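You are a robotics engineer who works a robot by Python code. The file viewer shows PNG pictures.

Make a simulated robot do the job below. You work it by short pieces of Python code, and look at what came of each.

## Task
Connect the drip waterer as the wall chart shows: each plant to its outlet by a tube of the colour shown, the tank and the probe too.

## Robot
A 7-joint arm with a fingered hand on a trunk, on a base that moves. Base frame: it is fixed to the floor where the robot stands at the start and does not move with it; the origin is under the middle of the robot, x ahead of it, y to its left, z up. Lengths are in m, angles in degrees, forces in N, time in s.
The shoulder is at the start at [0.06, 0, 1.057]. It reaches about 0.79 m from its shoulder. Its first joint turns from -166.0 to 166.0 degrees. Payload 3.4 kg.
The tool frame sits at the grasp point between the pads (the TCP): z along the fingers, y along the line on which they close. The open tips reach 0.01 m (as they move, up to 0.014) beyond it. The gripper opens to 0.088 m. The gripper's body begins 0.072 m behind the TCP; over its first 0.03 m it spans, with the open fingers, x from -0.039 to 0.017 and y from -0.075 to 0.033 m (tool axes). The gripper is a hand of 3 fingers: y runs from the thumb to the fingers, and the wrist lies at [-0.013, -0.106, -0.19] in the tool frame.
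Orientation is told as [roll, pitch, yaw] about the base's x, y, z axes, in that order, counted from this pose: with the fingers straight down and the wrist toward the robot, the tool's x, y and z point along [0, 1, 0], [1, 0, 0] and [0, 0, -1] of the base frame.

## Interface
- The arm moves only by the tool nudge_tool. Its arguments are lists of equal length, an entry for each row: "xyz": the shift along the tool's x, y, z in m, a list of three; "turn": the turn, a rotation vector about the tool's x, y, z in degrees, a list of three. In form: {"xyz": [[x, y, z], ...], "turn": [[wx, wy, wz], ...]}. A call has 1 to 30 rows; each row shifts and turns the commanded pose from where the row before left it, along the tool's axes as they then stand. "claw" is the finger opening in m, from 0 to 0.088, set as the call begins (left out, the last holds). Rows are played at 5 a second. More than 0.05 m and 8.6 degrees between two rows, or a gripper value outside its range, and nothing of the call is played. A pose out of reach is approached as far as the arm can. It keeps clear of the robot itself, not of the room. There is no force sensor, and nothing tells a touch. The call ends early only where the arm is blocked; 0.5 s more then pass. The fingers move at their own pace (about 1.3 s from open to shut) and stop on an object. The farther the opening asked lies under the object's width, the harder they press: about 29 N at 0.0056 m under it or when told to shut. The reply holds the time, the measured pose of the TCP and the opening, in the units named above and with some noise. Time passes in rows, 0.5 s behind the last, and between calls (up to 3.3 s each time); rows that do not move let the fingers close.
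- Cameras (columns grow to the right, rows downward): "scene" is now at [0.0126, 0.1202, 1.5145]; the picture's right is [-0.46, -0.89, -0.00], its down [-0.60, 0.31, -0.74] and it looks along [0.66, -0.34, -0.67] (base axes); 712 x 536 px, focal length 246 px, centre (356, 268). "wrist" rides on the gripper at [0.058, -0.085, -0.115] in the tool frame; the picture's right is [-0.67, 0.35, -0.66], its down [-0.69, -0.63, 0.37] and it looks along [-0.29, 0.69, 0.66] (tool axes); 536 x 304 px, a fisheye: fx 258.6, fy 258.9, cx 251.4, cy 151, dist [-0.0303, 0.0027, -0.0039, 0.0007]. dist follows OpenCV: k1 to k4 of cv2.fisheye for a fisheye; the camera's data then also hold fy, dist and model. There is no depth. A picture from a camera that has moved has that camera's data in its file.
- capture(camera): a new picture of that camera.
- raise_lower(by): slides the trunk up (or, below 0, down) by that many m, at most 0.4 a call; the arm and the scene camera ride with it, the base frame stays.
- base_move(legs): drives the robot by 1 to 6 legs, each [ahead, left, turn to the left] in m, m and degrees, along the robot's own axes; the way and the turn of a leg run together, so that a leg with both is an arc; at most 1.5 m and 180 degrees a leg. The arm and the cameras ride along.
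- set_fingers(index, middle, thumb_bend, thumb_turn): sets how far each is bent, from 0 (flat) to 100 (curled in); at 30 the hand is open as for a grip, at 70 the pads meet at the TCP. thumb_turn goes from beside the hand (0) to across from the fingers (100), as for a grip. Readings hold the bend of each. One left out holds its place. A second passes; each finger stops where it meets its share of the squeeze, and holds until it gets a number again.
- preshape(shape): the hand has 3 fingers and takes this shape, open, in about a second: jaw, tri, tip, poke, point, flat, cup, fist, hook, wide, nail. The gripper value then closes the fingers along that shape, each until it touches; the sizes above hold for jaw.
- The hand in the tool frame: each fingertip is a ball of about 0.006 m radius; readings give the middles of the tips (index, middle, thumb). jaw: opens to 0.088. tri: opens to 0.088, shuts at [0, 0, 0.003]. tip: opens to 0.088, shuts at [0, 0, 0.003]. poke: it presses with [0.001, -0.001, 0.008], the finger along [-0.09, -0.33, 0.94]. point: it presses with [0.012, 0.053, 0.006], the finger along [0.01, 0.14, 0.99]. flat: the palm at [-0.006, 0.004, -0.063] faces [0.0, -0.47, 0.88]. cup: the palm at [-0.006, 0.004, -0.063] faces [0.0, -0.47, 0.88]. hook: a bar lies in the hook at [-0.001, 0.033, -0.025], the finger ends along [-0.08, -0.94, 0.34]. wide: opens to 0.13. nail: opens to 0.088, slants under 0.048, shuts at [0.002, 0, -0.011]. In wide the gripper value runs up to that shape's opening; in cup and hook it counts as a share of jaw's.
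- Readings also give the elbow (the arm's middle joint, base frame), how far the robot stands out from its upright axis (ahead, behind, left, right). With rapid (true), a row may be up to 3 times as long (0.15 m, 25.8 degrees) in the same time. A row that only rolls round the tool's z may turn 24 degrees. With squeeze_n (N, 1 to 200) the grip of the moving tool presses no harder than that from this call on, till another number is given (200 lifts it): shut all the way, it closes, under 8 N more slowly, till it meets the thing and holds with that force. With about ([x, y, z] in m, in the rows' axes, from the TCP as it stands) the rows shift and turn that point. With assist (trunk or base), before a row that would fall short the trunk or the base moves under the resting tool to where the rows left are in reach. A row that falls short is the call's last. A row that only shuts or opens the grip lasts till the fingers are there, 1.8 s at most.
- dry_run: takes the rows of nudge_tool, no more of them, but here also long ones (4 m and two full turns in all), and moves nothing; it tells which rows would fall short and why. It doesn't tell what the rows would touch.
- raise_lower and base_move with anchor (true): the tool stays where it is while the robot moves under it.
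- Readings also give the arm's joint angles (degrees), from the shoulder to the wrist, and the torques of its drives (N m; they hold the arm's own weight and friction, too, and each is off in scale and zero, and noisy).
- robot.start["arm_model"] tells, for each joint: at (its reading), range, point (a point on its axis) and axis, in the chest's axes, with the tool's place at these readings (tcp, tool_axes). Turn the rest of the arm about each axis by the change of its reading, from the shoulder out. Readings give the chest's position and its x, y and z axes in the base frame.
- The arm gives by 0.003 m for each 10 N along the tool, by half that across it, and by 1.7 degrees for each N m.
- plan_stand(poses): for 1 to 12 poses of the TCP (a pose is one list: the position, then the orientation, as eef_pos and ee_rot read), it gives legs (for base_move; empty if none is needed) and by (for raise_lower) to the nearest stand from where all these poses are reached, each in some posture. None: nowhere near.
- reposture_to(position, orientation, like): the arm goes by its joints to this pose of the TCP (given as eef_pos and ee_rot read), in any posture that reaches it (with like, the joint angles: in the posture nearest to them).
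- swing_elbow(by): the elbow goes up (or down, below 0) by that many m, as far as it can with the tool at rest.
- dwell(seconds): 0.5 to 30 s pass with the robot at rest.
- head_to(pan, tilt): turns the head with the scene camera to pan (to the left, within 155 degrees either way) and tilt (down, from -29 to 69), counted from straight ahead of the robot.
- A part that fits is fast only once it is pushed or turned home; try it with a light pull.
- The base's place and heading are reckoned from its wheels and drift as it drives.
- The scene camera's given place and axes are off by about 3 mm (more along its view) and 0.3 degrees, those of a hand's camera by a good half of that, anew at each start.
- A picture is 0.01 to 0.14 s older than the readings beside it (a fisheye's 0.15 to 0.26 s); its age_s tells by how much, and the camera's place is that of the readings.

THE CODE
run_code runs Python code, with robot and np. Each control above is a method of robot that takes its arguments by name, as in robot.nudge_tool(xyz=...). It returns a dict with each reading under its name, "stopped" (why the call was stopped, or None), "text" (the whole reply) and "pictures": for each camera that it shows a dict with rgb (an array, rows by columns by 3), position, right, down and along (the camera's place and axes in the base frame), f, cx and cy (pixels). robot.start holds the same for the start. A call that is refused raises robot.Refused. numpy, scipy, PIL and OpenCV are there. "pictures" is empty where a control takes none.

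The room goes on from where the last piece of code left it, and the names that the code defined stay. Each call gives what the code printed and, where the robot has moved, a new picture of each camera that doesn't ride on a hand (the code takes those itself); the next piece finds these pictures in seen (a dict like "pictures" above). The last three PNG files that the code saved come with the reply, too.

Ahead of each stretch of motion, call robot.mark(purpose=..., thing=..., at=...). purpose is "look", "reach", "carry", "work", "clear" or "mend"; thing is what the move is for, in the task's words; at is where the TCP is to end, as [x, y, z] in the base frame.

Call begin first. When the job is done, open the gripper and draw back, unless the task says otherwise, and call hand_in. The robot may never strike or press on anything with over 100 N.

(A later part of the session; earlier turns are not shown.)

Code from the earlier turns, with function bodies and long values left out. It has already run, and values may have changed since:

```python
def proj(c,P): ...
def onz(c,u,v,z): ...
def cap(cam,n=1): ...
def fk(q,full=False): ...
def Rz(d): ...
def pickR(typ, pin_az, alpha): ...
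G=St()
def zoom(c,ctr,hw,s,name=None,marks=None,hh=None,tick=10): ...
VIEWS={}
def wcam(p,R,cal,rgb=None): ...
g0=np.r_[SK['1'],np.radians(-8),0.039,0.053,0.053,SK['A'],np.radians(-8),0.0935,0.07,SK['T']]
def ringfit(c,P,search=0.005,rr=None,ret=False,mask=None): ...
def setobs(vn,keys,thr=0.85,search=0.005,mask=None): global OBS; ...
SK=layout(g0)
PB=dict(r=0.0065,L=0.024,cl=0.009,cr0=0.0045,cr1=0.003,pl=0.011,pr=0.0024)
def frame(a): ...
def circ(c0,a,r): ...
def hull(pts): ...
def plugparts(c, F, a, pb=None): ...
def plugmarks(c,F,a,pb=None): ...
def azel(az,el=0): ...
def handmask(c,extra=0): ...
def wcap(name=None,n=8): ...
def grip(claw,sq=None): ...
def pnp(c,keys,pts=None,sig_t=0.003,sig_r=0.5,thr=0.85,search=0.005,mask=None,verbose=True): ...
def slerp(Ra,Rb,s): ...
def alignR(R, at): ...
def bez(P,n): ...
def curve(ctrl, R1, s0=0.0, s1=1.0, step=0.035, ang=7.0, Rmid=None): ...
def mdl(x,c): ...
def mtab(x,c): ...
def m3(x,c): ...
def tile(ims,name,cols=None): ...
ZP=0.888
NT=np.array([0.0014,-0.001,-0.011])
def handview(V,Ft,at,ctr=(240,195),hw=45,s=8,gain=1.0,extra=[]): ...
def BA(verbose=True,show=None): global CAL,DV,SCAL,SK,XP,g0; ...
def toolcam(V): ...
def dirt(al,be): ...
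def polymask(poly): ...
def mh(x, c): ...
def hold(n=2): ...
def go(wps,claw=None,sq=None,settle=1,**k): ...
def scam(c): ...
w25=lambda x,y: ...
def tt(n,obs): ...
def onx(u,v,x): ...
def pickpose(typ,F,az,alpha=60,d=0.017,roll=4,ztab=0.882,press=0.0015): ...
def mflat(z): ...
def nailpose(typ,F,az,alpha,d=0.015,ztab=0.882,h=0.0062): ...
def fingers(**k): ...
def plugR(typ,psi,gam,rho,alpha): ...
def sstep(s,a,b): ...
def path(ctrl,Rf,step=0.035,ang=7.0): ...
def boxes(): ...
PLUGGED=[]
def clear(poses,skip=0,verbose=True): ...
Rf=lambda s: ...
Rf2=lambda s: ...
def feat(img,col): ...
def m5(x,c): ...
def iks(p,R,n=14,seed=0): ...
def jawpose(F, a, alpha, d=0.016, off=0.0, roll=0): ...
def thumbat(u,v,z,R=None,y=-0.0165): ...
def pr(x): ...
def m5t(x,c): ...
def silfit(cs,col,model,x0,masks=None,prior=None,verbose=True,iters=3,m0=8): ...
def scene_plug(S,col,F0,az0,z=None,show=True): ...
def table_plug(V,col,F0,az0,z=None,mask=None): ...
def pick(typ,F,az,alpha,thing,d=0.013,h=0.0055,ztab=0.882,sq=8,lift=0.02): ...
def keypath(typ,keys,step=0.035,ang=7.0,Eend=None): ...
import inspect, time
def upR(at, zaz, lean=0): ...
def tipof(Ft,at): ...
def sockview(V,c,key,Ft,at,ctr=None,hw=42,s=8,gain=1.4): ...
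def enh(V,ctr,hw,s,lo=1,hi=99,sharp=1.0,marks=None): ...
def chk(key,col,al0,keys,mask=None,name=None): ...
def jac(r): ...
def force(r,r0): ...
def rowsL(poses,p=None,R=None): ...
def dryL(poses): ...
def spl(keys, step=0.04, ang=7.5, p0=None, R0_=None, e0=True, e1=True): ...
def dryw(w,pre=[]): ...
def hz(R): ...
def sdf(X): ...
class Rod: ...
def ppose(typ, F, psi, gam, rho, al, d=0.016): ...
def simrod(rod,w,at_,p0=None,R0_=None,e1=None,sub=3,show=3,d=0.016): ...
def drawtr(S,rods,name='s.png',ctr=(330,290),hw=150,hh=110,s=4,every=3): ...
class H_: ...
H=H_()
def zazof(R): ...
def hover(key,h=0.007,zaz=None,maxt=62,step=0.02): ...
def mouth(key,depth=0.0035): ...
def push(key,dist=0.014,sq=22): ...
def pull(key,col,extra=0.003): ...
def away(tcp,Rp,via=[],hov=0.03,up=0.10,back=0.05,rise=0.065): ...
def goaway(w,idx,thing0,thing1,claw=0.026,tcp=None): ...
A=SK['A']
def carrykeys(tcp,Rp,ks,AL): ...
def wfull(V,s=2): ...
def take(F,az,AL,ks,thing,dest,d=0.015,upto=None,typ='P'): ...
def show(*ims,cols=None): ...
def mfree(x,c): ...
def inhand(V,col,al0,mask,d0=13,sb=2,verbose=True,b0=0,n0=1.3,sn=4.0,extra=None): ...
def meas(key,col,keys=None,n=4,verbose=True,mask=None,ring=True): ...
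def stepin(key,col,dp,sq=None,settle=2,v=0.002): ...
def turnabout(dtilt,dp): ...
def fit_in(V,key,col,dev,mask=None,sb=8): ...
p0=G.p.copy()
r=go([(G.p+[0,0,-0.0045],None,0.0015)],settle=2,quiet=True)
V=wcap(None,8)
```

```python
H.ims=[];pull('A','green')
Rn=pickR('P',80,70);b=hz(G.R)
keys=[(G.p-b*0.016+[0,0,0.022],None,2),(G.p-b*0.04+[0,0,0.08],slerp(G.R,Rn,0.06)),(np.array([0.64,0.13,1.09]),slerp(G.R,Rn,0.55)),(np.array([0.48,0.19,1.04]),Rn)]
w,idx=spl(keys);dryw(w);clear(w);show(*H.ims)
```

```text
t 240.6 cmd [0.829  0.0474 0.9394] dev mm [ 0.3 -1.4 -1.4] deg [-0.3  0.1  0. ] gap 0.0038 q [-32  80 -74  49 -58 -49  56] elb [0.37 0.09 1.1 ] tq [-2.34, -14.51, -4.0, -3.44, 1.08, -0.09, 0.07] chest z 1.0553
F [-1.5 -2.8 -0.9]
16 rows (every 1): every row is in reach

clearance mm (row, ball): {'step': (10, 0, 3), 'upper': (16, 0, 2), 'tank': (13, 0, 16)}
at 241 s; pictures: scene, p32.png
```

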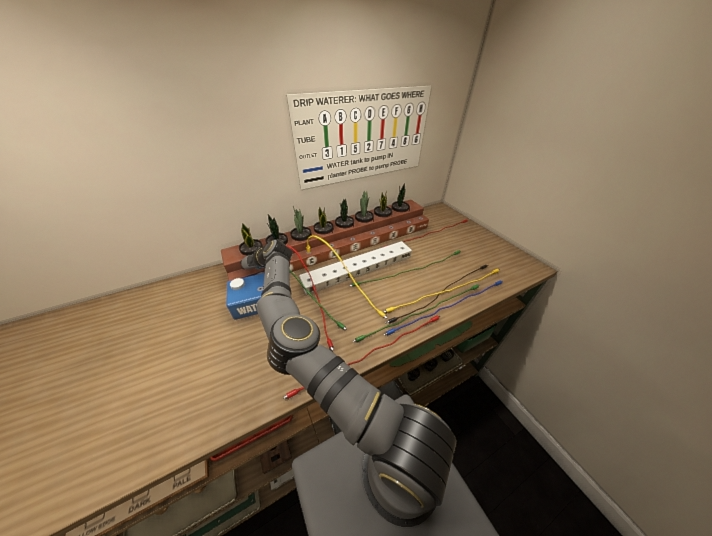

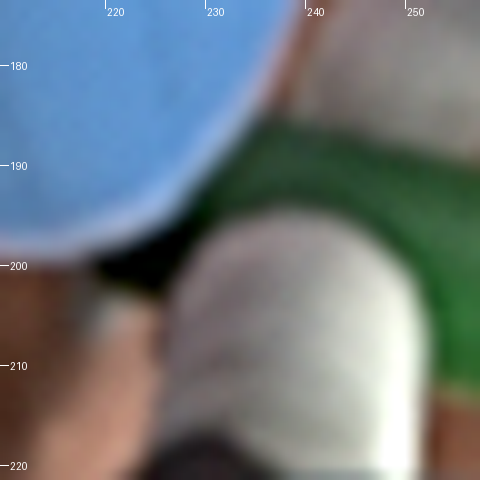

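```python
r=go([(G.p+[0,0,0.0025],None)],settle=1,quiet=True);Fz=force(r,H.r0)[0];print(Fz.round(1));V0=wcap(None,3)
if Fz[2]<-2:
    PLUGGED.append('A') if isinstance(PLUGGED,list) else PLUGGED.add('A')
    robot.mark(purpose='clear',thing='green plug in socket A',at=keys[-1][0].tolist())
    r=go([(G.p,None)]+w[:idx[1]],claw=0.026,sq=8,settle=0,ang=8.5,quiet=True);V=wcap(None,3)
    r=go(w[idx[1]:],settle=0,ang=8.5)
    show(enh(V0,(232,200),30,9),enh(V,proj(V,A+[0,0,0.01]),30,9))
    S=scam(cap('scene',8));show(zoom(S,(340,290),110,6,hh=75))
```

```text
[-2.  -2.8 -5.3]
t 247.7 cmd [0.48 0.19 1.04] dev mm [-2.1  1.7 -1.4] deg [-0.3 -0.  -0.3] gap 0.0265 q [-111   78 -118  128  -88  -74  165] elb [0.09 0.27 1.13] tq [0.44, -6.82, -5.3, -2.29, 0.6, 0.25, 0.01] chest z 1.0569
at 248 s; pictures: scene, p33.png, p34.png
```

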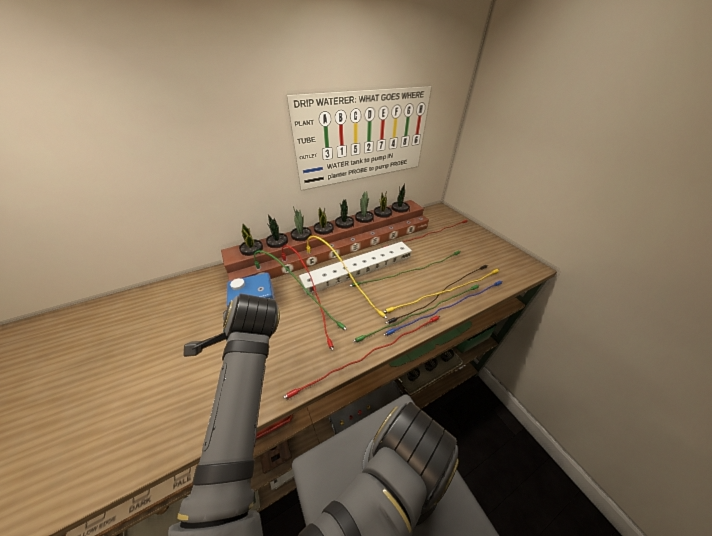

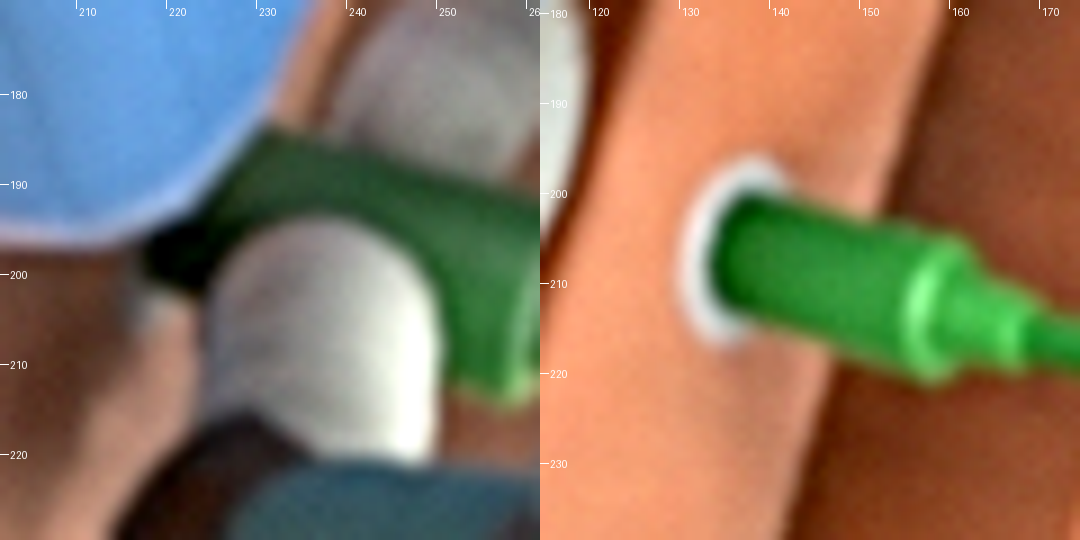

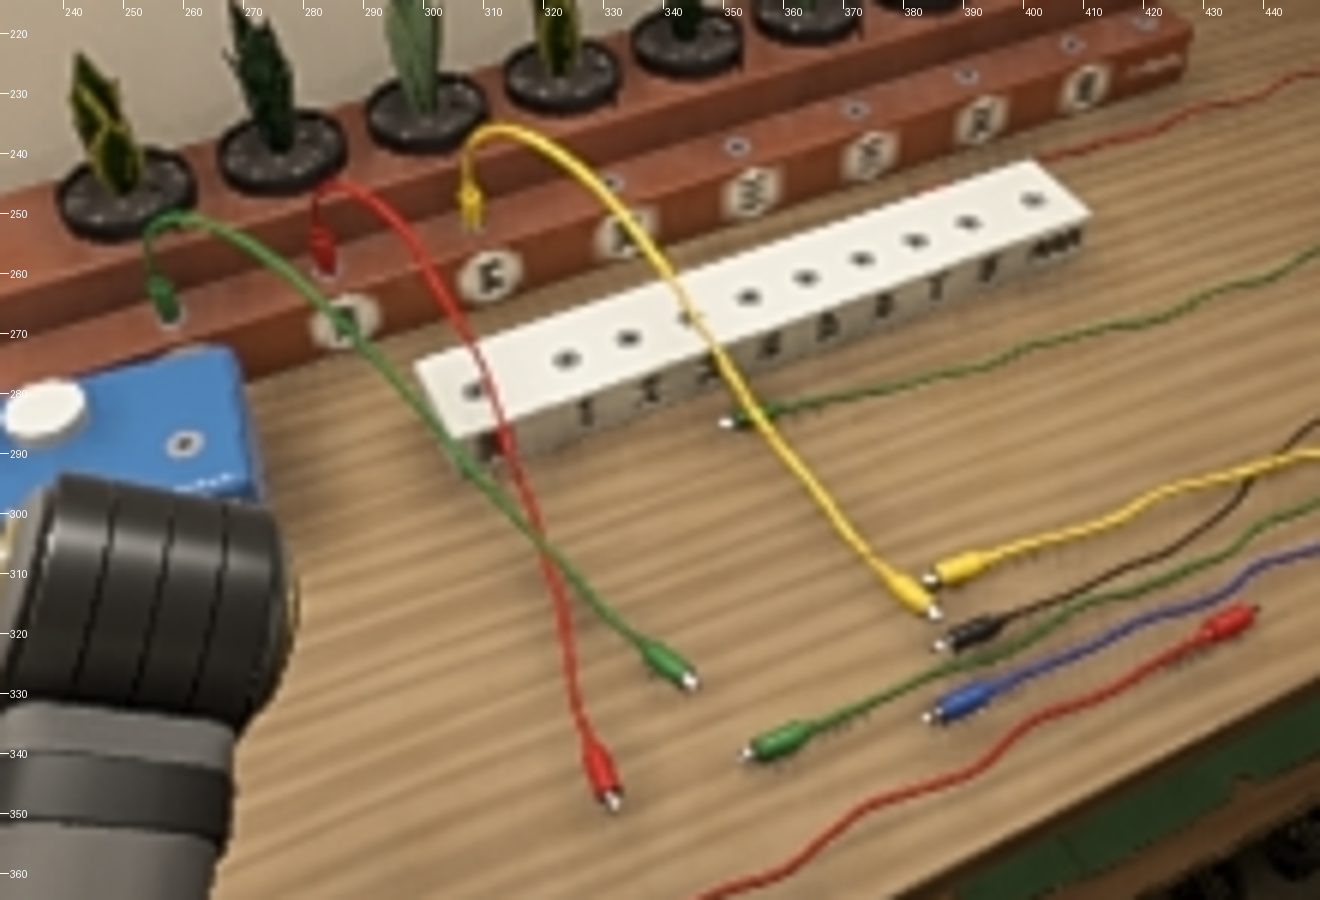

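```python
S_old=scam(cap('scene',16));PL_={}
for nm,col,uv,az0 in(('G3','green',(355,340),80),('At','green',(344,327.5),200),('Bt','red',(331,346),178),('Ct','yellow',(384.5,315.5),190),('Bl','blue',(385.5,333),80),('Y2','yellow',(386,311),80)):
    PL_[nm]=scene_plug(S_old,col,onz(S_old,*uv,ZP),az0);print(nm,PL_[nm])
sh=Rz(-8)@np.array([0.012,-0.28,0]);F,az=PL_['G3'];AL=70;D=SK['D']
tcp,Rp=nailpose('P',F,az,AL,d=0.015,h=0.0055)
ks=[((0.47,-0.09,1.0),az,-28,45),((0.54,-0.10,1.12),75,-20,92),((0.565,-0.17,1.22),55,15,108),((0.575,-0.235,1.265),36,42,115,68),((0.61,-0.27,1.21),28,52,120,66),((0.71,-0.25,1.10),20,68,125,63),(D+[0,0,0.05],16,86,127,60)]
def carrykeys(tcp,Rp,ks,AL,typ='P'):return [(tcp+[0,0,0.02],Rp,3)]+[ppose(typ,k[0],*k[1:4],k[4] if len(k)>4 else AL) for k in ks]
w2,idx2=spl(carrykeys(tcp,Rp,ks,AL),p0=tcp,R0_=Rp);dryw([(a[0]-sh,a[1]) for a in w2],[(tcp-sh+[0,0,0.05],Rp),(tcp-sh,Rp)]);clear(w2[3:])
G3=Rod([F,(0.385,-0.25,0.885),(0.355,-0.42,0.885),(0.335,-0.57,0.888)],L=0.48,Lg=0.14);print(G3.len0)
rod=simrod(G3,w2,dirt(66,0),tcp,Rp,show=3);print(idx2)
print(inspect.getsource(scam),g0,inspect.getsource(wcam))
```

```text
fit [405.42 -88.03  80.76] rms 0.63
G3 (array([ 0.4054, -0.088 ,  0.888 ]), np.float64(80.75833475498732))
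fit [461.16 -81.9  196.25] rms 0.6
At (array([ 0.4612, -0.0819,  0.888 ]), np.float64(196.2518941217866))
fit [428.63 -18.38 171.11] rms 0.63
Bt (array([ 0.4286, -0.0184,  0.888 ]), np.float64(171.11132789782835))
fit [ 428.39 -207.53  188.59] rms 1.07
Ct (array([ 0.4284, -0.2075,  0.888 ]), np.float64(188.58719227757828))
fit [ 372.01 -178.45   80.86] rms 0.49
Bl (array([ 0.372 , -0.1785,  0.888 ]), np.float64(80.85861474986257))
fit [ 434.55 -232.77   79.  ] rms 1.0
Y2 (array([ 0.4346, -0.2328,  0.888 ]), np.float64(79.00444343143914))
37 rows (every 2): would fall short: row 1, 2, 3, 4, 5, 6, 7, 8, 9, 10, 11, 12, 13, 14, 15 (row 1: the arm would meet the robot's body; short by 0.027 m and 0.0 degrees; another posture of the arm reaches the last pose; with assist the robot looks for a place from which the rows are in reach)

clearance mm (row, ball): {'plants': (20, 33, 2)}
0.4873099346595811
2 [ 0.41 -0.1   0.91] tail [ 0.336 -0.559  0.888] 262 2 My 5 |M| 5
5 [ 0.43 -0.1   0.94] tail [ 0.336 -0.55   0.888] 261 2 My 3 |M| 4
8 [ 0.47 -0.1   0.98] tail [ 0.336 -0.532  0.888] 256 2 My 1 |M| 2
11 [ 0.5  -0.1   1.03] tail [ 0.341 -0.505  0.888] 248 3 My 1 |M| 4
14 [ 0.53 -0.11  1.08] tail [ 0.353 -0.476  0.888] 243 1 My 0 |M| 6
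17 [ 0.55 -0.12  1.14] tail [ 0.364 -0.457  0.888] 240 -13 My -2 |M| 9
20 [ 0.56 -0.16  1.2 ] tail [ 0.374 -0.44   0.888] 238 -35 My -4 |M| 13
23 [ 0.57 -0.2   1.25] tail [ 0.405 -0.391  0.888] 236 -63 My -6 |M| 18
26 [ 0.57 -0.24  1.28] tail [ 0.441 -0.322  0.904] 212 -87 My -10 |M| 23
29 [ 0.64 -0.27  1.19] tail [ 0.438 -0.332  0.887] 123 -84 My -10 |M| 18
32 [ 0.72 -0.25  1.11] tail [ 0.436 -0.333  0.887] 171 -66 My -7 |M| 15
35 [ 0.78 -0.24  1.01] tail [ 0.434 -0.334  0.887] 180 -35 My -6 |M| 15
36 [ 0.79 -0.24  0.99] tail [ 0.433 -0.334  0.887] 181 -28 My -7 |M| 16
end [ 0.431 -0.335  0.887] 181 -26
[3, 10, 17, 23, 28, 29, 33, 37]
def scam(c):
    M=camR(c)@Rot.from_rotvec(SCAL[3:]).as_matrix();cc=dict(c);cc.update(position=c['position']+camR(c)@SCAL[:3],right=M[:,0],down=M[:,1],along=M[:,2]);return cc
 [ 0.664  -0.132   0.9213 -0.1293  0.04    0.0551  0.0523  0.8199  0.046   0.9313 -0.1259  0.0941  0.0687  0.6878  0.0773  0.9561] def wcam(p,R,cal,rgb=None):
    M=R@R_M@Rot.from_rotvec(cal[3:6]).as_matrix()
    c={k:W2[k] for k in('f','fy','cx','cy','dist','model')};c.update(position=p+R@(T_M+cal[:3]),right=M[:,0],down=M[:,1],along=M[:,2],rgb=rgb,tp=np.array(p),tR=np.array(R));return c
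at 248 s; pictures: scene
```

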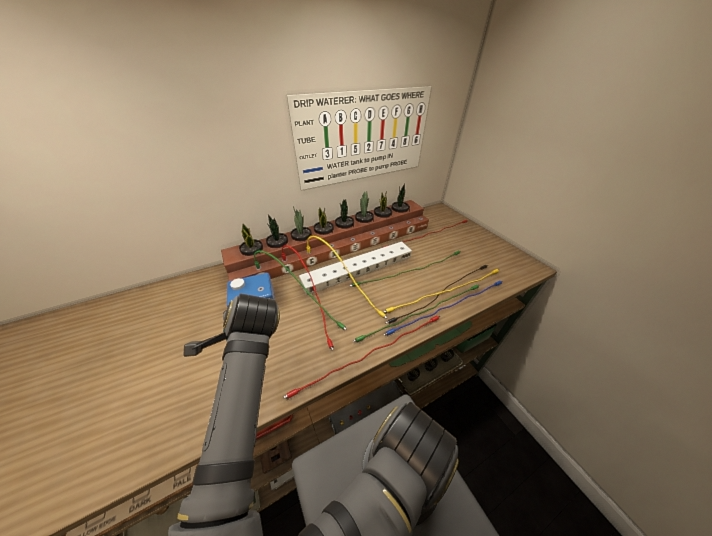

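```python
for dv in(0.0,0.12,0.17,0.22):
    sh=Rz(-8)@np.array([0.012,-dv,0]);print('--',dv)
    pre=[(tcp-sh+[0,0,0.08],Rp),(tcp-sh,Rp)];dryw([(a[0]-sh,a[1]) for a in w2],pre)
    for nm,(F_,az_) in(('At',PL_['At']),('Dt',(np.array([0.43,-0.335,ZP]),185)),('Bt',PL_['Bt'])):
        t_,R_=nailpose('P',F_,az_,68);d=dryL([(a[0]-sh,a[1]) for a in w2[-1:]]+[(t_-sh+[0.1,0,0.2],slerp(w2[-1][1],R_,0.6)),(t_-sh+[0,0,0.06],R_),(t_-sh,R_)]);print(nm,d['text'][:110].replace('\n',' '))
```

```text
-- 0.0
37 rows (every 2): would fall short: row 1, 2, 3, 4, 5, 6, 7, 8, 9, 10, 11, 12, 13, 14 (row 1: joint 4 at its end (1 is at the shoulder); short by 0.156 m and 0.0 degrees; another posture of the arm reaches the last pose; with assist the robot looks for a place from which the rows are in reach)

At every row is in reach fingertips at the last pose, as now bent (base frame): [[0.457, -0.056, 0.886], [0.481, 
Dt would fall short: row 2, 3, 4 (row 2: the arm is stretched; short by 0.05 m and 10.0 degrees; no clear posture
Bt every row is in reach fingertips at the last pose, as now bent (base frame): [[0.434, 0.002, 0.886], [0.449, -
-- 0.12
37 rows (every 2): would fall short: row 1, 2, 3, 4, 5, 6, 7, 8, 9, 10, 11, 12, 13, 14 (row 1: joint 4 at its end (1 is at the shoulder); short by 0.087 m and 0.0 degrees; another posture of the arm reaches the last pose; with assist the robot looks for a place from which the rows are in reach)

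At every row is in reach fingertips at the last pose, as now bent (base frame): [[0.474, 0.063, 0.886], [0.498, 0
Dt every row is in reach fingertips at the last pose, as now bent (base frame): [[0.447, -0.192, 0.886], [0.467, 
Bt every row is in reach fingertips at the last pose, as now bent (base frame): [[0.451, 0.121, 0.885], [0.466, 0
-- 0.17
37 rows (every 2): would fall short: row 1, 2, 3, 4, 5, 6, 7, 8, 9, 10, 11, 12, 13, 14 (row 1: joint 4 at its end (1 is at the shoulder); short by 0.057 m and 0.0 degrees; another posture of the arm reaches the last pose; with assist the robot looks for a place from which the rows are in reach)

At every row is in reach fingertips at the last pose, as now bent (base frame): [[0.481, 0.113, 0.885], [0.505, 0
Dt every row is in reach fingertips at the last pose, as now bent (base frame): [[0.454, -0.143, 0.886], [0.474, 
Bt every row is in reach fingertips at the last pose, as now bent (base frame): [[0.458, 0.17, 0.885], [0.473, 0.
-- 0.22
37 rows (every 2): would fall short: row 1, 2, 3, 4, 5, 6, 7, 8, 9, 10, 11, 12, 13, 14 (row 1: joint 4 at its end (1 is at the shoulder); short by 0.031 m and 0.0 degrees; another posture of the arm reaches the last pose; with assist the robot looks for a place from which the rows are in reach)

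At every row is in reach fingertips at the last pose, as now bent (base frame): [[0.489, 0.162, 0.885], [0.513, 0
Dt every row is in reach fingertips at the last pose, as now bent (base frame): [[0.461, -0.093, 0.886], [0.481, 
Bt every row is in reach fingertips at the last pose, as now bent (base frame): [[0.465, 0.22, 0.885], [0.48, 0.1
at 248 s; pictures: scene
```

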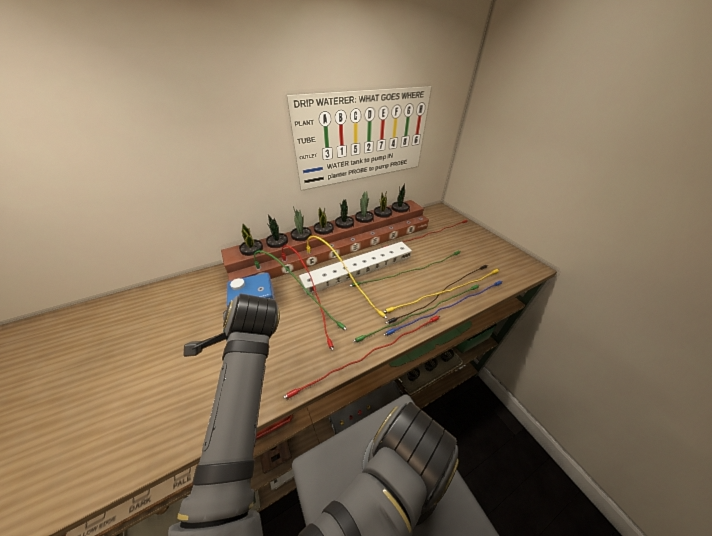

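```python
q=np.array(G.r['joint angles'],float);p_,R_,pts,axs=fk(q,True)
def meet(p1,a1,p2,a2):
    t=np.linalg.lstsq(np.c_[a1,-a2],p2-p1,rcond=None)[0];return p1+a1*t[0]
WC=R_.T@(meet(pts[4],axs[4],pts[5],axs[5])-p_);SH=meet(pts[0],axs[0],pts[1],axs[1]);print(WC,SH)
for q4 in(147,140,130,50,30,15):
    q_=q.copy();q_[3]=q4;p_,R_=fk(q_);print(q4,np.linalg.norm(p_+R_@WC-SH).round(3))
def wdist(w,sh=np.zeros(3)):
    s=np.array(G.r['chest position'])+Rz(G.r['robot x, y, heading'][2])@SH+sh;return np.array([np.linalg.norm(a[0]+a[1]@WC-s) for a in w])
for dv in(0.0,0.12,0.17,0.22,0.28):
    sh=Rz(-8)@np.array([0.0,-dv,0]);d=wdist([(tcp,Rp)]+w2,sh);print(dv,d[0].round(3),d.min().round(3),d.argmin(),d.max().round(3))
```

```text
[-0.0127 -0.1059 -0.1899] [ 0.0612 -0.0003  0.0003]
147 0.233
140 0.264
130 0.307
50 0.547
30 0.569
15 0.575
0.0 0.242 0.233 7 0.537
0.12 0.194 0.17 7 0.511
0.17 0.194 0.164 7 0.508
0.22 0.206 0.173 7 0.51
0.28 0.234 0.2 7 0.519
at 248 s; pictures: none, as the robot has not moved
```

```python
for AL in(60,66,72):
  for daz in(0,-6):
    tcp,Rp=nailpose('P',F,az+daz,AL,d=0.015,h=0.0055);print(AL,daz,wdist([(tcp,Rp),(tcp+[0,0,0.03],Rp)]).round(3))
AL=66;tcp,Rp=nailpose('P',F,az,AL,d=0.015,h=0.0055)
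w,idx=spl([(np.array([0.52,0.03,1.02]),slerp(G.R,Rp,0.6)),(tcp+[0.045,0.012,0.085],Rp),(tcp+[0,0,0.03],Rp,1.3)]);print(wdist(w).round(2));dryw(w+[(tcp,Rp)])
ks=[((0.51,-0.11,1.0),az-3,-28,45),((0.57,-0.12,1.12),72,-20,92),((0.58,-0.18,1.22),55,15,108),((0.58,-0.235,1.265),38,42,115,65),((0.615,-0.265,1.21),28,52,120,64),((0.71,-0.25,1.10),20,68,125,62),(D+[0,0,0.05],16,86,127,60)]
w2,idx2=spl(carrykeys(tcp,Rp,ks,AL),p0=tcp,R0_=Rp);print(wdist(w2).round(2));dryw(w2,w+[(tcp,Rp)])
rod=simrod(G3,w2,dirt(64,0),tcp,Rp,show=4)
```

```text
60 0 [0.26  0.259]
60 -6 [0.243 0.243]
66 0 [0.249 0.249]
66 -6 [0.234 0.234]
72 0 [0.239 0.24 ]
72 -6 [0.225 0.227]
[0.32 0.32 0.32 0.32 0.32 0.31 0.3  0.29 0.28 0.27 0.26 0.25]
13 rows (every 1): every row is in reach

[0.25 0.25 0.25 0.25 0.25 0.26 0.26 0.27 0.27 0.28 0.28 0.28 0.29 0.3  0.31 0.32 0.33 0.34 0.35 0.36 0.36 0.37 0.38 0.39 0.4  0.41 0.42 0.43 0.44 0.45 0.46
 0.48 0.49 0.51 0.53 0.54]
36 rows (every 2): every row is in reach

3 [ 0.42 -0.1   0.92] tail [ 0.336 -0.558  0.888] 262 2 My 4 |M| 4
7 [ 0.49 -0.12  0.96] tail [ 0.333 -0.543  0.888] 254 2 My 1 |M| 3
11 [ 0.54 -0.13  1.03] tail [ 0.34  -0.507  0.888] 241 3 My 1 |M| 4
15 [ 0.57 -0.13  1.11] tail [ 0.362 -0.472  0.888] 236 -4 My -1 |M| 7
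19 [ 0.58 -0.17  1.19] tail [ 0.378 -0.451  0.888] 234 -30 My -3 |M| 12
23 [ 0.58 -0.21  1.26] tail [ 0.43  -0.379  0.888] 233 -71 My -7 |M| 19
27 [ 0.61 -0.27  1.23] tail [ 0.447 -0.338  0.888] 149 -88 My -11 |M| 21
31 [ 0.72 -0.26  1.11] tail [ 0.446 -0.339  0.887] 177 -72 My -7 |M| 14
35 [ 0.79 -0.24  0.99] tail [ 0.441 -0.34   0.887] 181 -32 My -6 |M| 15
end [ 0.438 -0.341  0.887] 181 -29
at 248 s; pictures: scene
```

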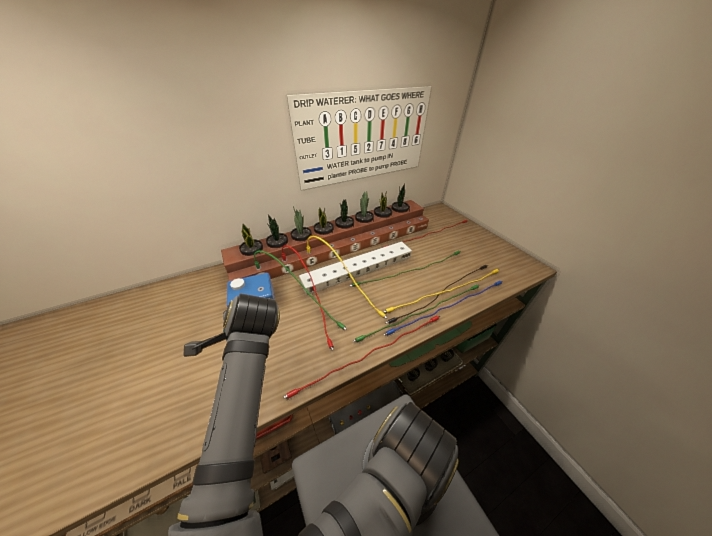

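```python
robot.mark(purpose='reach',thing='green tube plug',at=tcp.tolist())
r=go(w,ang=8.5,settle=1)
V=wcap('g3a',6);F,az,im=table_plug(V,'green',F,az);print(F,az);show(im,wfull(V))
ks=[((0.485,-0.11,1.005),az-2,-24,35),((0.565,-0.12,1.12),72,-20,90),((0.58,-0.18,1.22),55,15,108),((0.58,-0.235,1.265),38,42,115,65),((0.615,-0.265,1.21),28,52,120,64),((0.71,-0.25,1.10),20,68,125,62),(D+[0,0,0.05],16,86,127,60)]
tcp,Rp=nailpose('P',F,az,AL,d=0.015,h=0.0055);w2,idx2=spl(carrykeys(tcp,Rp,ks,AL),p0=tcp,R0_=Rp);print(wdist(w2).round(3)[:14]);dryw(w2,[(tcp,Rp)])
```

```text
t 250.7 cmd [ 0.4045 -0.0998  0.9069] dev mm [-0.   0.4 -0.6] deg [-0.1 -0.2 -0.3] gap 0.0265 q [-45  51 -89 144 -78 -85  86] elb [0.3  0.11 1.22] tq [-0.45, -4.89, -4.05, -2.87, 0.44, -0.26, 0.07] chest z 1.0576
fit [406.5  -86.81  80.16] rms 0.66
[ 0.4065 -0.0868  0.888 ] 80.15678189795861
[0.247 0.247 0.249 0.252 0.256 0.26  0.264 0.268 0.269 0.268 0.268 0.272 0.279 0.291]
36 rows (every 2): every row is in reach
at 251 s; pictures: scene, p35.png
```

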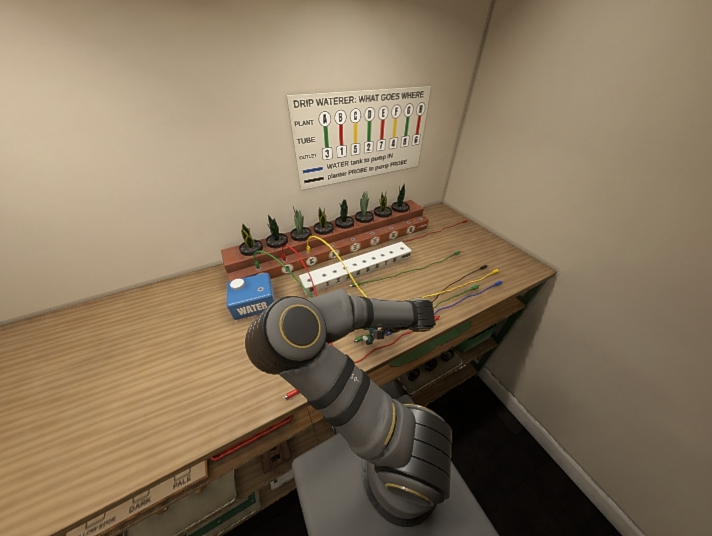

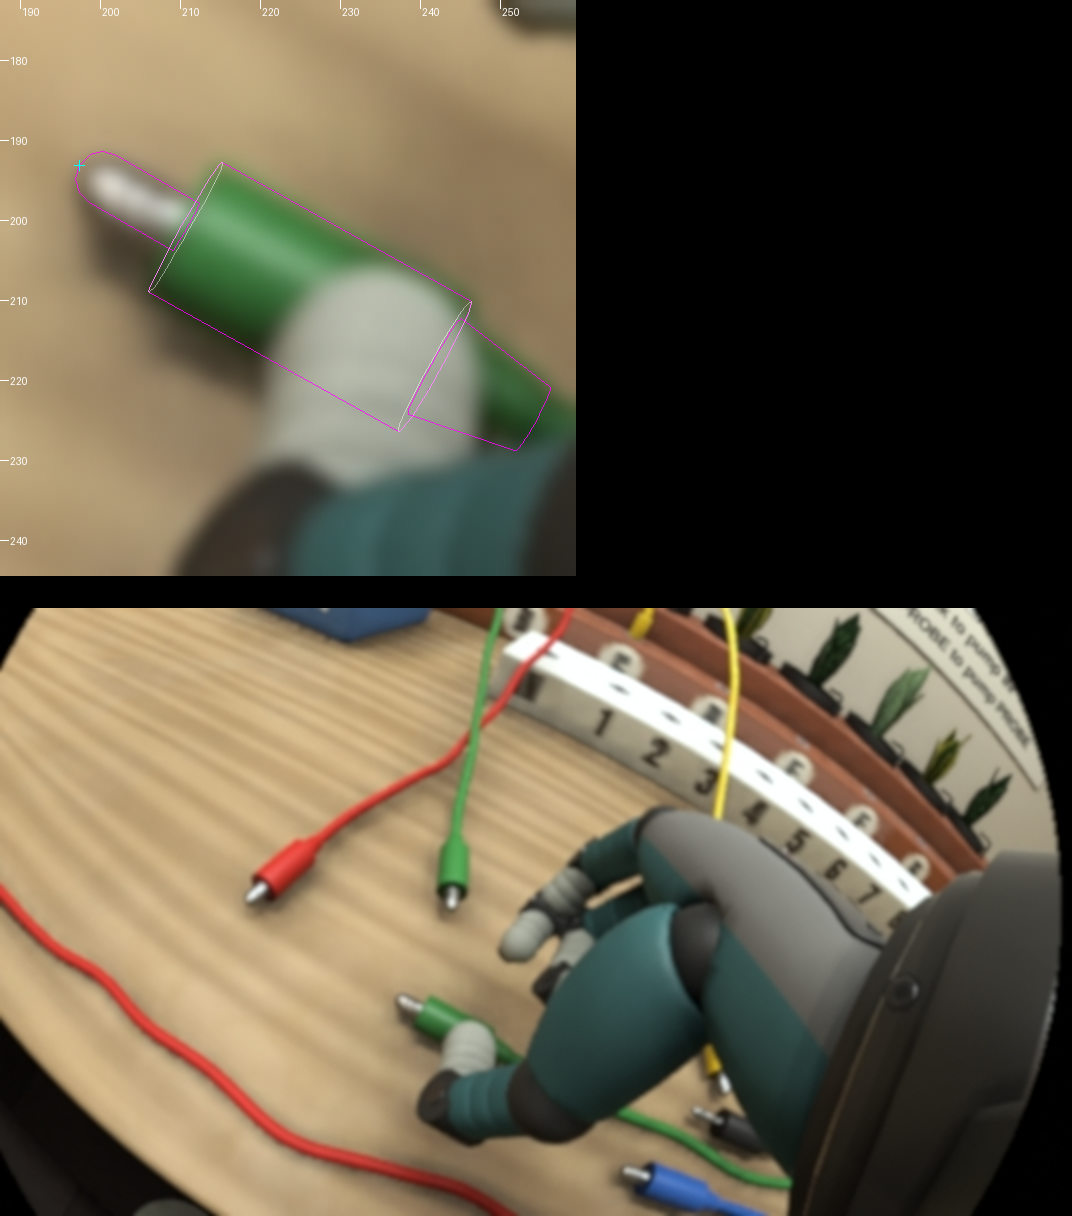

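```python
def take(F,az,AL,ks,thing,dest,d=0.015,upto=None,typ='P',sq=14,pose=None):
    tcp,Rp=nailpose(typ,F,az,AL,d=d,h=0.0055) if pose is None else pose
    w,idx=spl(carrykeys(tcp,Rp,ks,AL,typ),p0=tcp,R0_=Rp) if isinstance(ks[0][1],(int,float,np.floating)) else spl([(tcp+[0,0,0.02],Rp,3)]+ks,p0=tcp,R0_=Rp)
    H.w,H.idx=w,idx;dd=dryw(w,[(tcp,Rp)])
    if dd.get('would fall short'):return None
    robot.mark(purpose='reach',thing=thing,at=tcp.tolist())
    go([(tcp+[0,0,0.007],Rp,0.012),(tcp,Rp,0.004)],settle=0,quiet=True);grip(0.0,8)
    robot.mark(purpose='carry',thing=thing+' to '+dest,at=w[-1][0].tolist())
    r=go([(G.p,None)]+w[:idx[0]],settle=0,ang=8.5);H.Vlift=wcap(None,1)
    if not 0.005<r['finger_gap']<0.0125:print('BAD GRIP');return None
    n=len(w) if upto is None else idx[upto];H.rest=w[n:];H.al,H.d,H.ims,H.n0=(AL-4)*(1 if typ=='P' else -1),d*1e3+1,[],1.3
    return go(w[idx[0]:n],claw=0.0,sq=sq,settle=1 if upto is None else 0,ang=8.5)
def good():return -3.5<H.n<5.5 and G.r['finger_gap']>0.004
def tomouth(key,col,thing,zaz=None,maxt=62,mask=None):
    meas(key,col,mask=mask)
    if not good() or abs(H.al)>maxt+12:print('CHECK');return False
    hover(key,zaz=zaz,maxt=maxt);meas(key,col,mask=mask)
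    if not good() or np.linalg.norm(H.e[:2])>0.005:print('CHECK');return False
    robot.mark(purpose='work',thing=thing,at=(G.p+[0,0,-0.017]).tolist())
    mouth(key,0.0045);meas(key,col,ring=False,mask=mask);H.ims.append(enh(H.V,proj(H.V,H.V['tp']+H.V['tR']@H.Ft),24,10));return True
r=take(F,az,AL,ks,'green tube plug','planter socket D')
if r:
    tomouth('D','green','push green plug into planter socket D');show(*H.ims,cols=2)
```

```text
36 rows (every 2): every row is in reach

t 253.4 gap 0.0122 tips [[0.0024, 0.0096, -0.01], [-0.0066, -0.0033, -0.0398], [0.0022, -0.0138, -0.0119]] bend [74.0, 93.0, 50.0, 100.0] dev [ 0.6  1.1 -1.7] tq [0.1, -5.29, -3.33, -2.24, 0.44, -0.2, -0.02]
t 254.9 cmd [ 0.4103 -0.1     0.9118] dev mm [-0.4  1.8 -2.1] deg [-0.  -0.2 -0.2] gap 0.0074 q [-44  50 -89 144 -76 -85  86] elb [0.3  0.1  1.23] tq [0.43, -5.69, -4.12, -2.93, 0.51, -0.39, 0.04] chest z 1.0581
t 263.4 cmd [ 0.7923 -0.2382  0.9942] dev mm [-1.3 -1.  -0.4] deg [-0.  -0.2 -0.3] gap 0.0057 q [-12  80 -80  57 -35 -57  30] elb [ 0.37 -0.01  1.1 ] tq [0.3, -12.86, -5.04, -1.91, 0.68, 0.08, 0.06] chest z 1.0567
pnp ['D', 'E'] dev mm/deg [-0.63  0.53  0.94  0.09  0.01 -0.07] rms px 0.01
al 64.7 be -0.1 d 13.9 n 1.4 tip-socket [-1.8  1.6 43. ] pin [ 0.    0.07 -1.  ]
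clearance mm (row, ball): {'pump': (17, 0, 16), 'upper': (4, 0, 2), 'plants': (18, 0, 2)}
t 264.8 cmd [ 0.795  -0.2387  0.9581] dev mm [-2.4  0.3 -1.5] deg [-0.3  0.1 -0.3] gap 0.0064 q [-10  84 -79  54 -35 -56  27] elb [ 0.38 -0.01  1.08] tq [0.4, -13.06, -4.73, -1.42, 0.82, 0.03, -0.01] chest z 1.0567
pnp [] dev mm/deg [0. 0. 0. 0. 0. 0.] rms px None
pnp [] dev mm/deg [0. 0. 0. 0. 0. 0.] rms px None
al 64.8 be 0.9 d 14.2 n 0.8 tip-socket [0.4 0.3 5.8] pin [-0.03  0.04 -1.  ]
t 266.5 cmd [ 0.7946 -0.239   0.9477] dev mm [-1.3  2.5  0.2] deg [ 0.  -0.  -0.3] gap 0.0061 q [-10  84 -78  54 -34 -56  26] elb [ 0.38 -0.01  1.08] tq [2.12, -11.04, -4.21, 0.19, -0.32, 0.27, 0.07] chest z 1.0567
F [4.  1.4 3.2]
al 62.4 be -1.1 d 13.1 n 0.8 tip-socket [ 0.5 -1.2 -3.4] pin [-0.02 -0.01 -1.  ]
at 266 s; pictures: scene, p36.png
```

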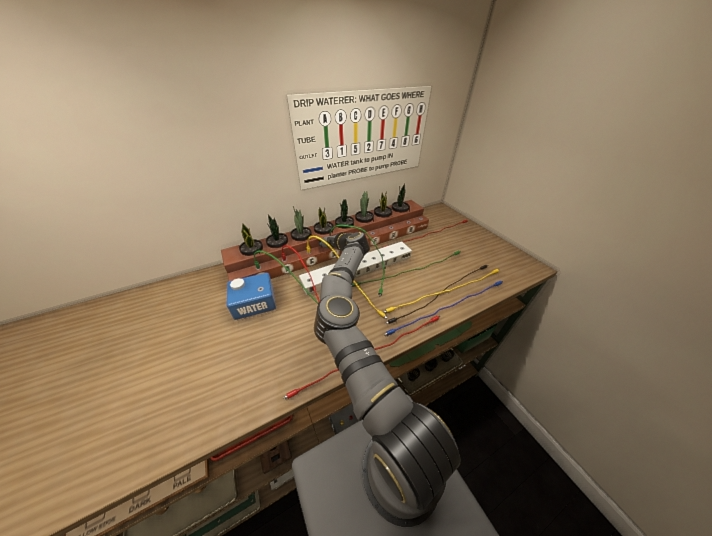

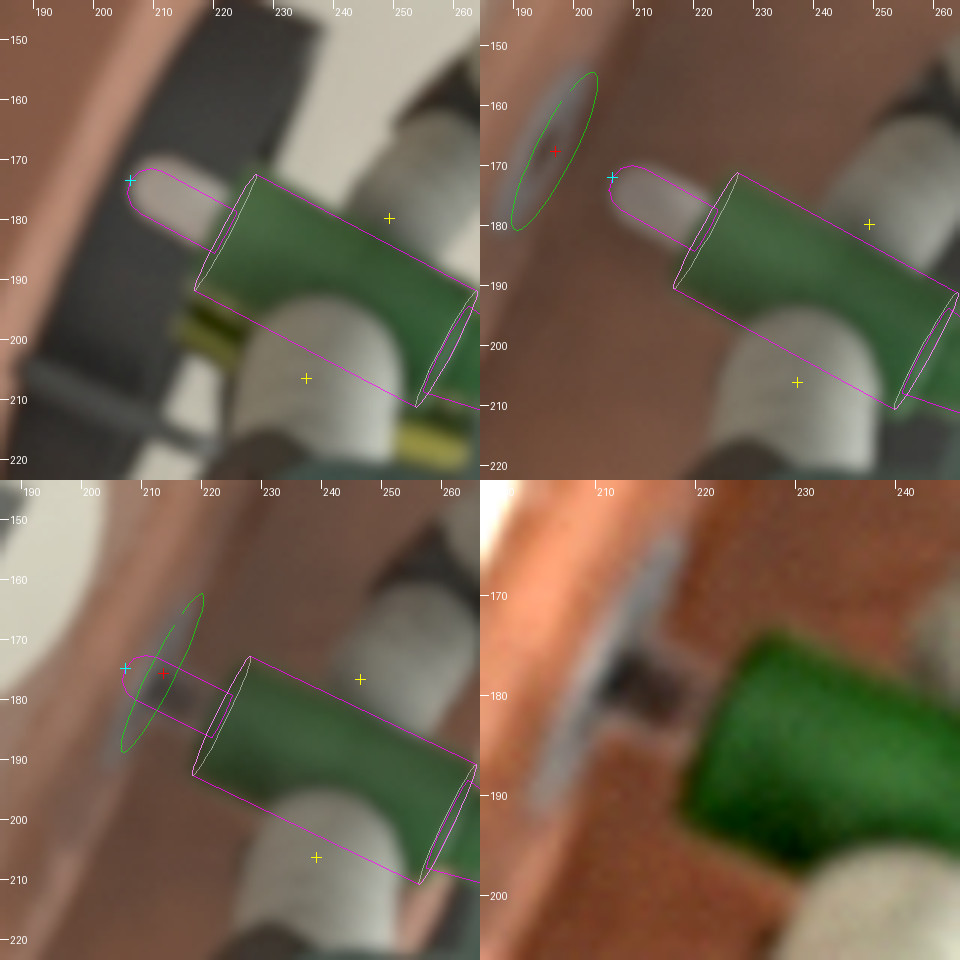

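```python
def pushin(key,col,mask=None,nmax=5,sq=22,first=True):
    H.F=force(G.r,H.r0)[0];last=-9;H.ims=[]
    for it in range(nmax):
        dep=-H.e[2]*1e3-0.44*H.F[2]
        if dep>8.6 and H.F[2]>12.5:print('HOME',round(dep,1));return True
        if H.d<6.5 or not -5<H.n<8:print('GRIP');return False
        lat=np.clip(0.6*(H.d+7)*H.pin[:2]+0.22*H.F[:2],-2,2)*(1 if dep<7 else 0.4)
        dz=np.clip(0.44*(11.5-H.F[2])+(3.0 if dep>5 else 2.0),0.5,6.5) if H.F[2]<14 else 0.44*(12-H.F[2])
        p0=G.p.copy();tg=p0+np.r_[lat,-dz]*1e-3;rows=[]
        if it==0 and first:rows=[(p0+np.r_[lat,0]*0.5e-3,None),(p0+np.r_[lat,0]*1e-3,None),(tg,None,0.0025)]
        elif dep-last<1.2 and dep<7:
            rows=[(p0+(tg-p0)*min(1,(k+1)/3)+1.2e-3*np.array([np.cos(t),np.sin(t),0]),None) for k,t in enumerate(np.arange(4)*np.pi/2)]+[(tg,None)]
        else:rows=[(tg,None,0.002)]
        last=dep;r=go(rows,claw=0.0 if it==0 and first else None,sq=sq if it==0 and first else None,settle=1,quiet=True);H.F=force(r,H.r0)[0]
        meas(key,col,ring=False,n=2,verbose=False,mask=mask);H.ims[-1]=enh(H.V,proj(H.V,H.V['tp']+H.V['tR']@(H.Ft-H.at*0.003)),24,8)
        print('t',r['clock'],'move',np.r_[lat,-dz].round(1),'F',H.F.round(1),'al %.0f d %.1f n %.1f'%(H.al,H.d,H.n),'pin',H.pin[:2].round(2),'depth %.1f'%(-H.e[2]*1e3-0.44*H.F[2]))
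    dep=-H.e[2]*1e3-0.44*H.F[2];return dep>8.6 and H.F[2]>12.5
ok=pushin('D','green');show(*H.ims)
```

```text
t 268.0 move [ 0.7  0.2 -5.6] F [ 1.  -0.   8.1] al 61 d 12.0 n 0.0 pin [-0.   -0.03] depth 4.4
t 268.8 move [ 0.2 -0.4 -3.5] F [ 1.3  1.1 11.5] al 60 d 11.7 n 0.2 pin [ 0.01 -0.04] depth 6.0
t 269.7 move [ 0.4 -0.1 -3. ] F [0.1 0.5 9.8] al 60 d 10.8 n 0.3 pin [ 0.01 -0.04] depth 8.9
t 270.4 move [ 0.  -0.1 -3.7] F [ 1.4  0.7 14.9] al 61 d 10.5 n 0.6 pin [-0.01 -0.03] depth 10.1
HOME 10.1
at 270 s; pictures: scene, p37.png
```

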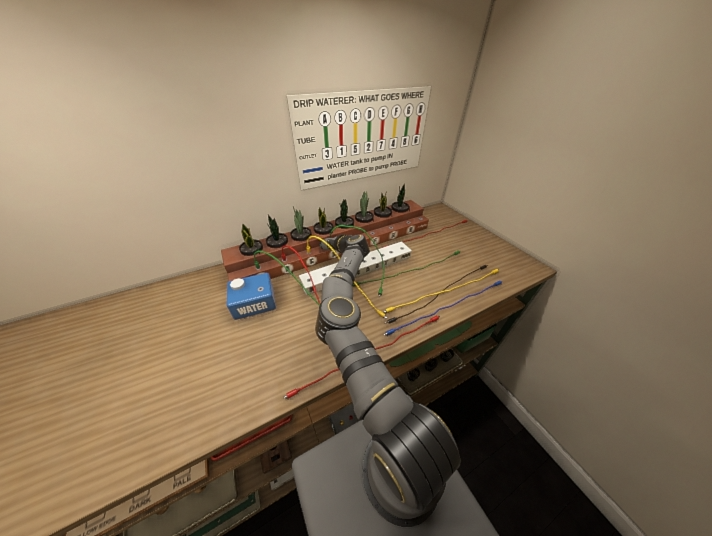

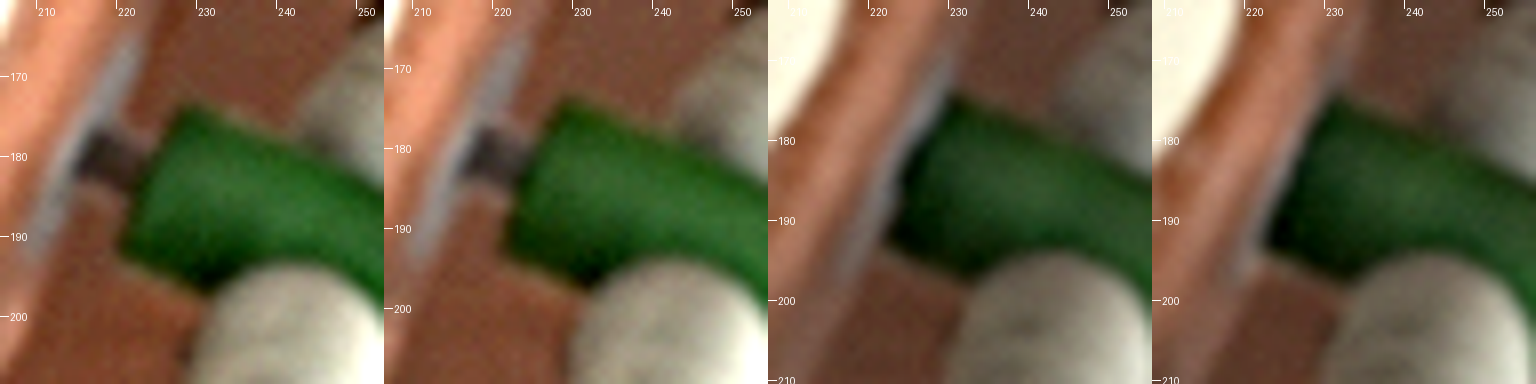

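```python
H.ims=[];pull('D','green',0.0035);PLUGGED.append('D') if isinstance(PLUGGED,list) else PLUGGED.add('D')
def pdir(az,pit):return np.array([np.cos(np.radians(az))*np.cos(np.radians(pit)),np.sin(np.radians(az))*np.cos(np.radians(pit)),-np.sin(np.radians(pit))])
def zrest(pit):
    t=np.radians(pit);return 882+max(6.1*np.cos(t),2.2+7.8*np.sin(t))
def tailfit(views,col,F0,az0,pit0=12,masks=None,sz=0.5,sp=15):
    mdl=lambda x,c:(x[:3]*1e-3,pdir(x[3],x[4]),PB)
    x=silfit(views,col,mdl,[F0[0]*1e3,F0[1]*1e3,zrest(pit0) if sz<2 else F0[2]*1e3,az0,pit0],masks,lambda x:np.r_[(x[2]-zrest(x[4]))/sz,(x[3]-az0)/15,(x[4]-pit0)/sp],True,m0=6);F,a,_=mdl(x,None)
    ims=[]
    for c in views:
        hw=36 if c.get('model') else 12;ims.append(zoom(c,proj(c,F-a*0.01),hw,216//hw,marks=plugmarks(c,F,a)))
    return F,x[3],x[4],ims
def tailpose(F,az,pit,AL,typ='P',d=0.015,n=-0.0008):
    R=plugR(typ,az,pit,0,AL);a=pdir(az,pit);nv=np.cross(R[:,1],a);nv*=np.sign(nv@R[:,2]);g=F-a*d-nv*n;g[2]=max(g[2],0.8875);return g-R@NT,R
Vg=VIEWS['g3a'];Fa,aza,pita,ims=tailfit([Vg,S_old],'green',*PL_['At']);Fb,azb,pitb,ims2=tailfit([Vg,S_old],'red',*PL_['Bt']);show(*H.ims,*ims,*ims2,cols=3)
```

```text
t 271.9 cmd [ 0.796  -0.2395  0.9419] dev mm [-2.9  0.9 -0.1] deg [ 0.1  0.1 -0.3] gap 0.0056 q [-10  86 -80  53 -32 -56  26] elb [ 0.38 -0.02  1.07] tq [0.42, -12.41, -4.33, -0.95, 0.2, 0.07, 0.08] chest z 1.0584
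F [ 1.8 -0.   1.5]
fit [465.01 -80.53 887.93 192.58  -6.64] rms 0.58
fit [429.35 -17.87 888.2  170.96  -6.18] rms 0.46
at 272 s; pictures: scene, p38.png
```

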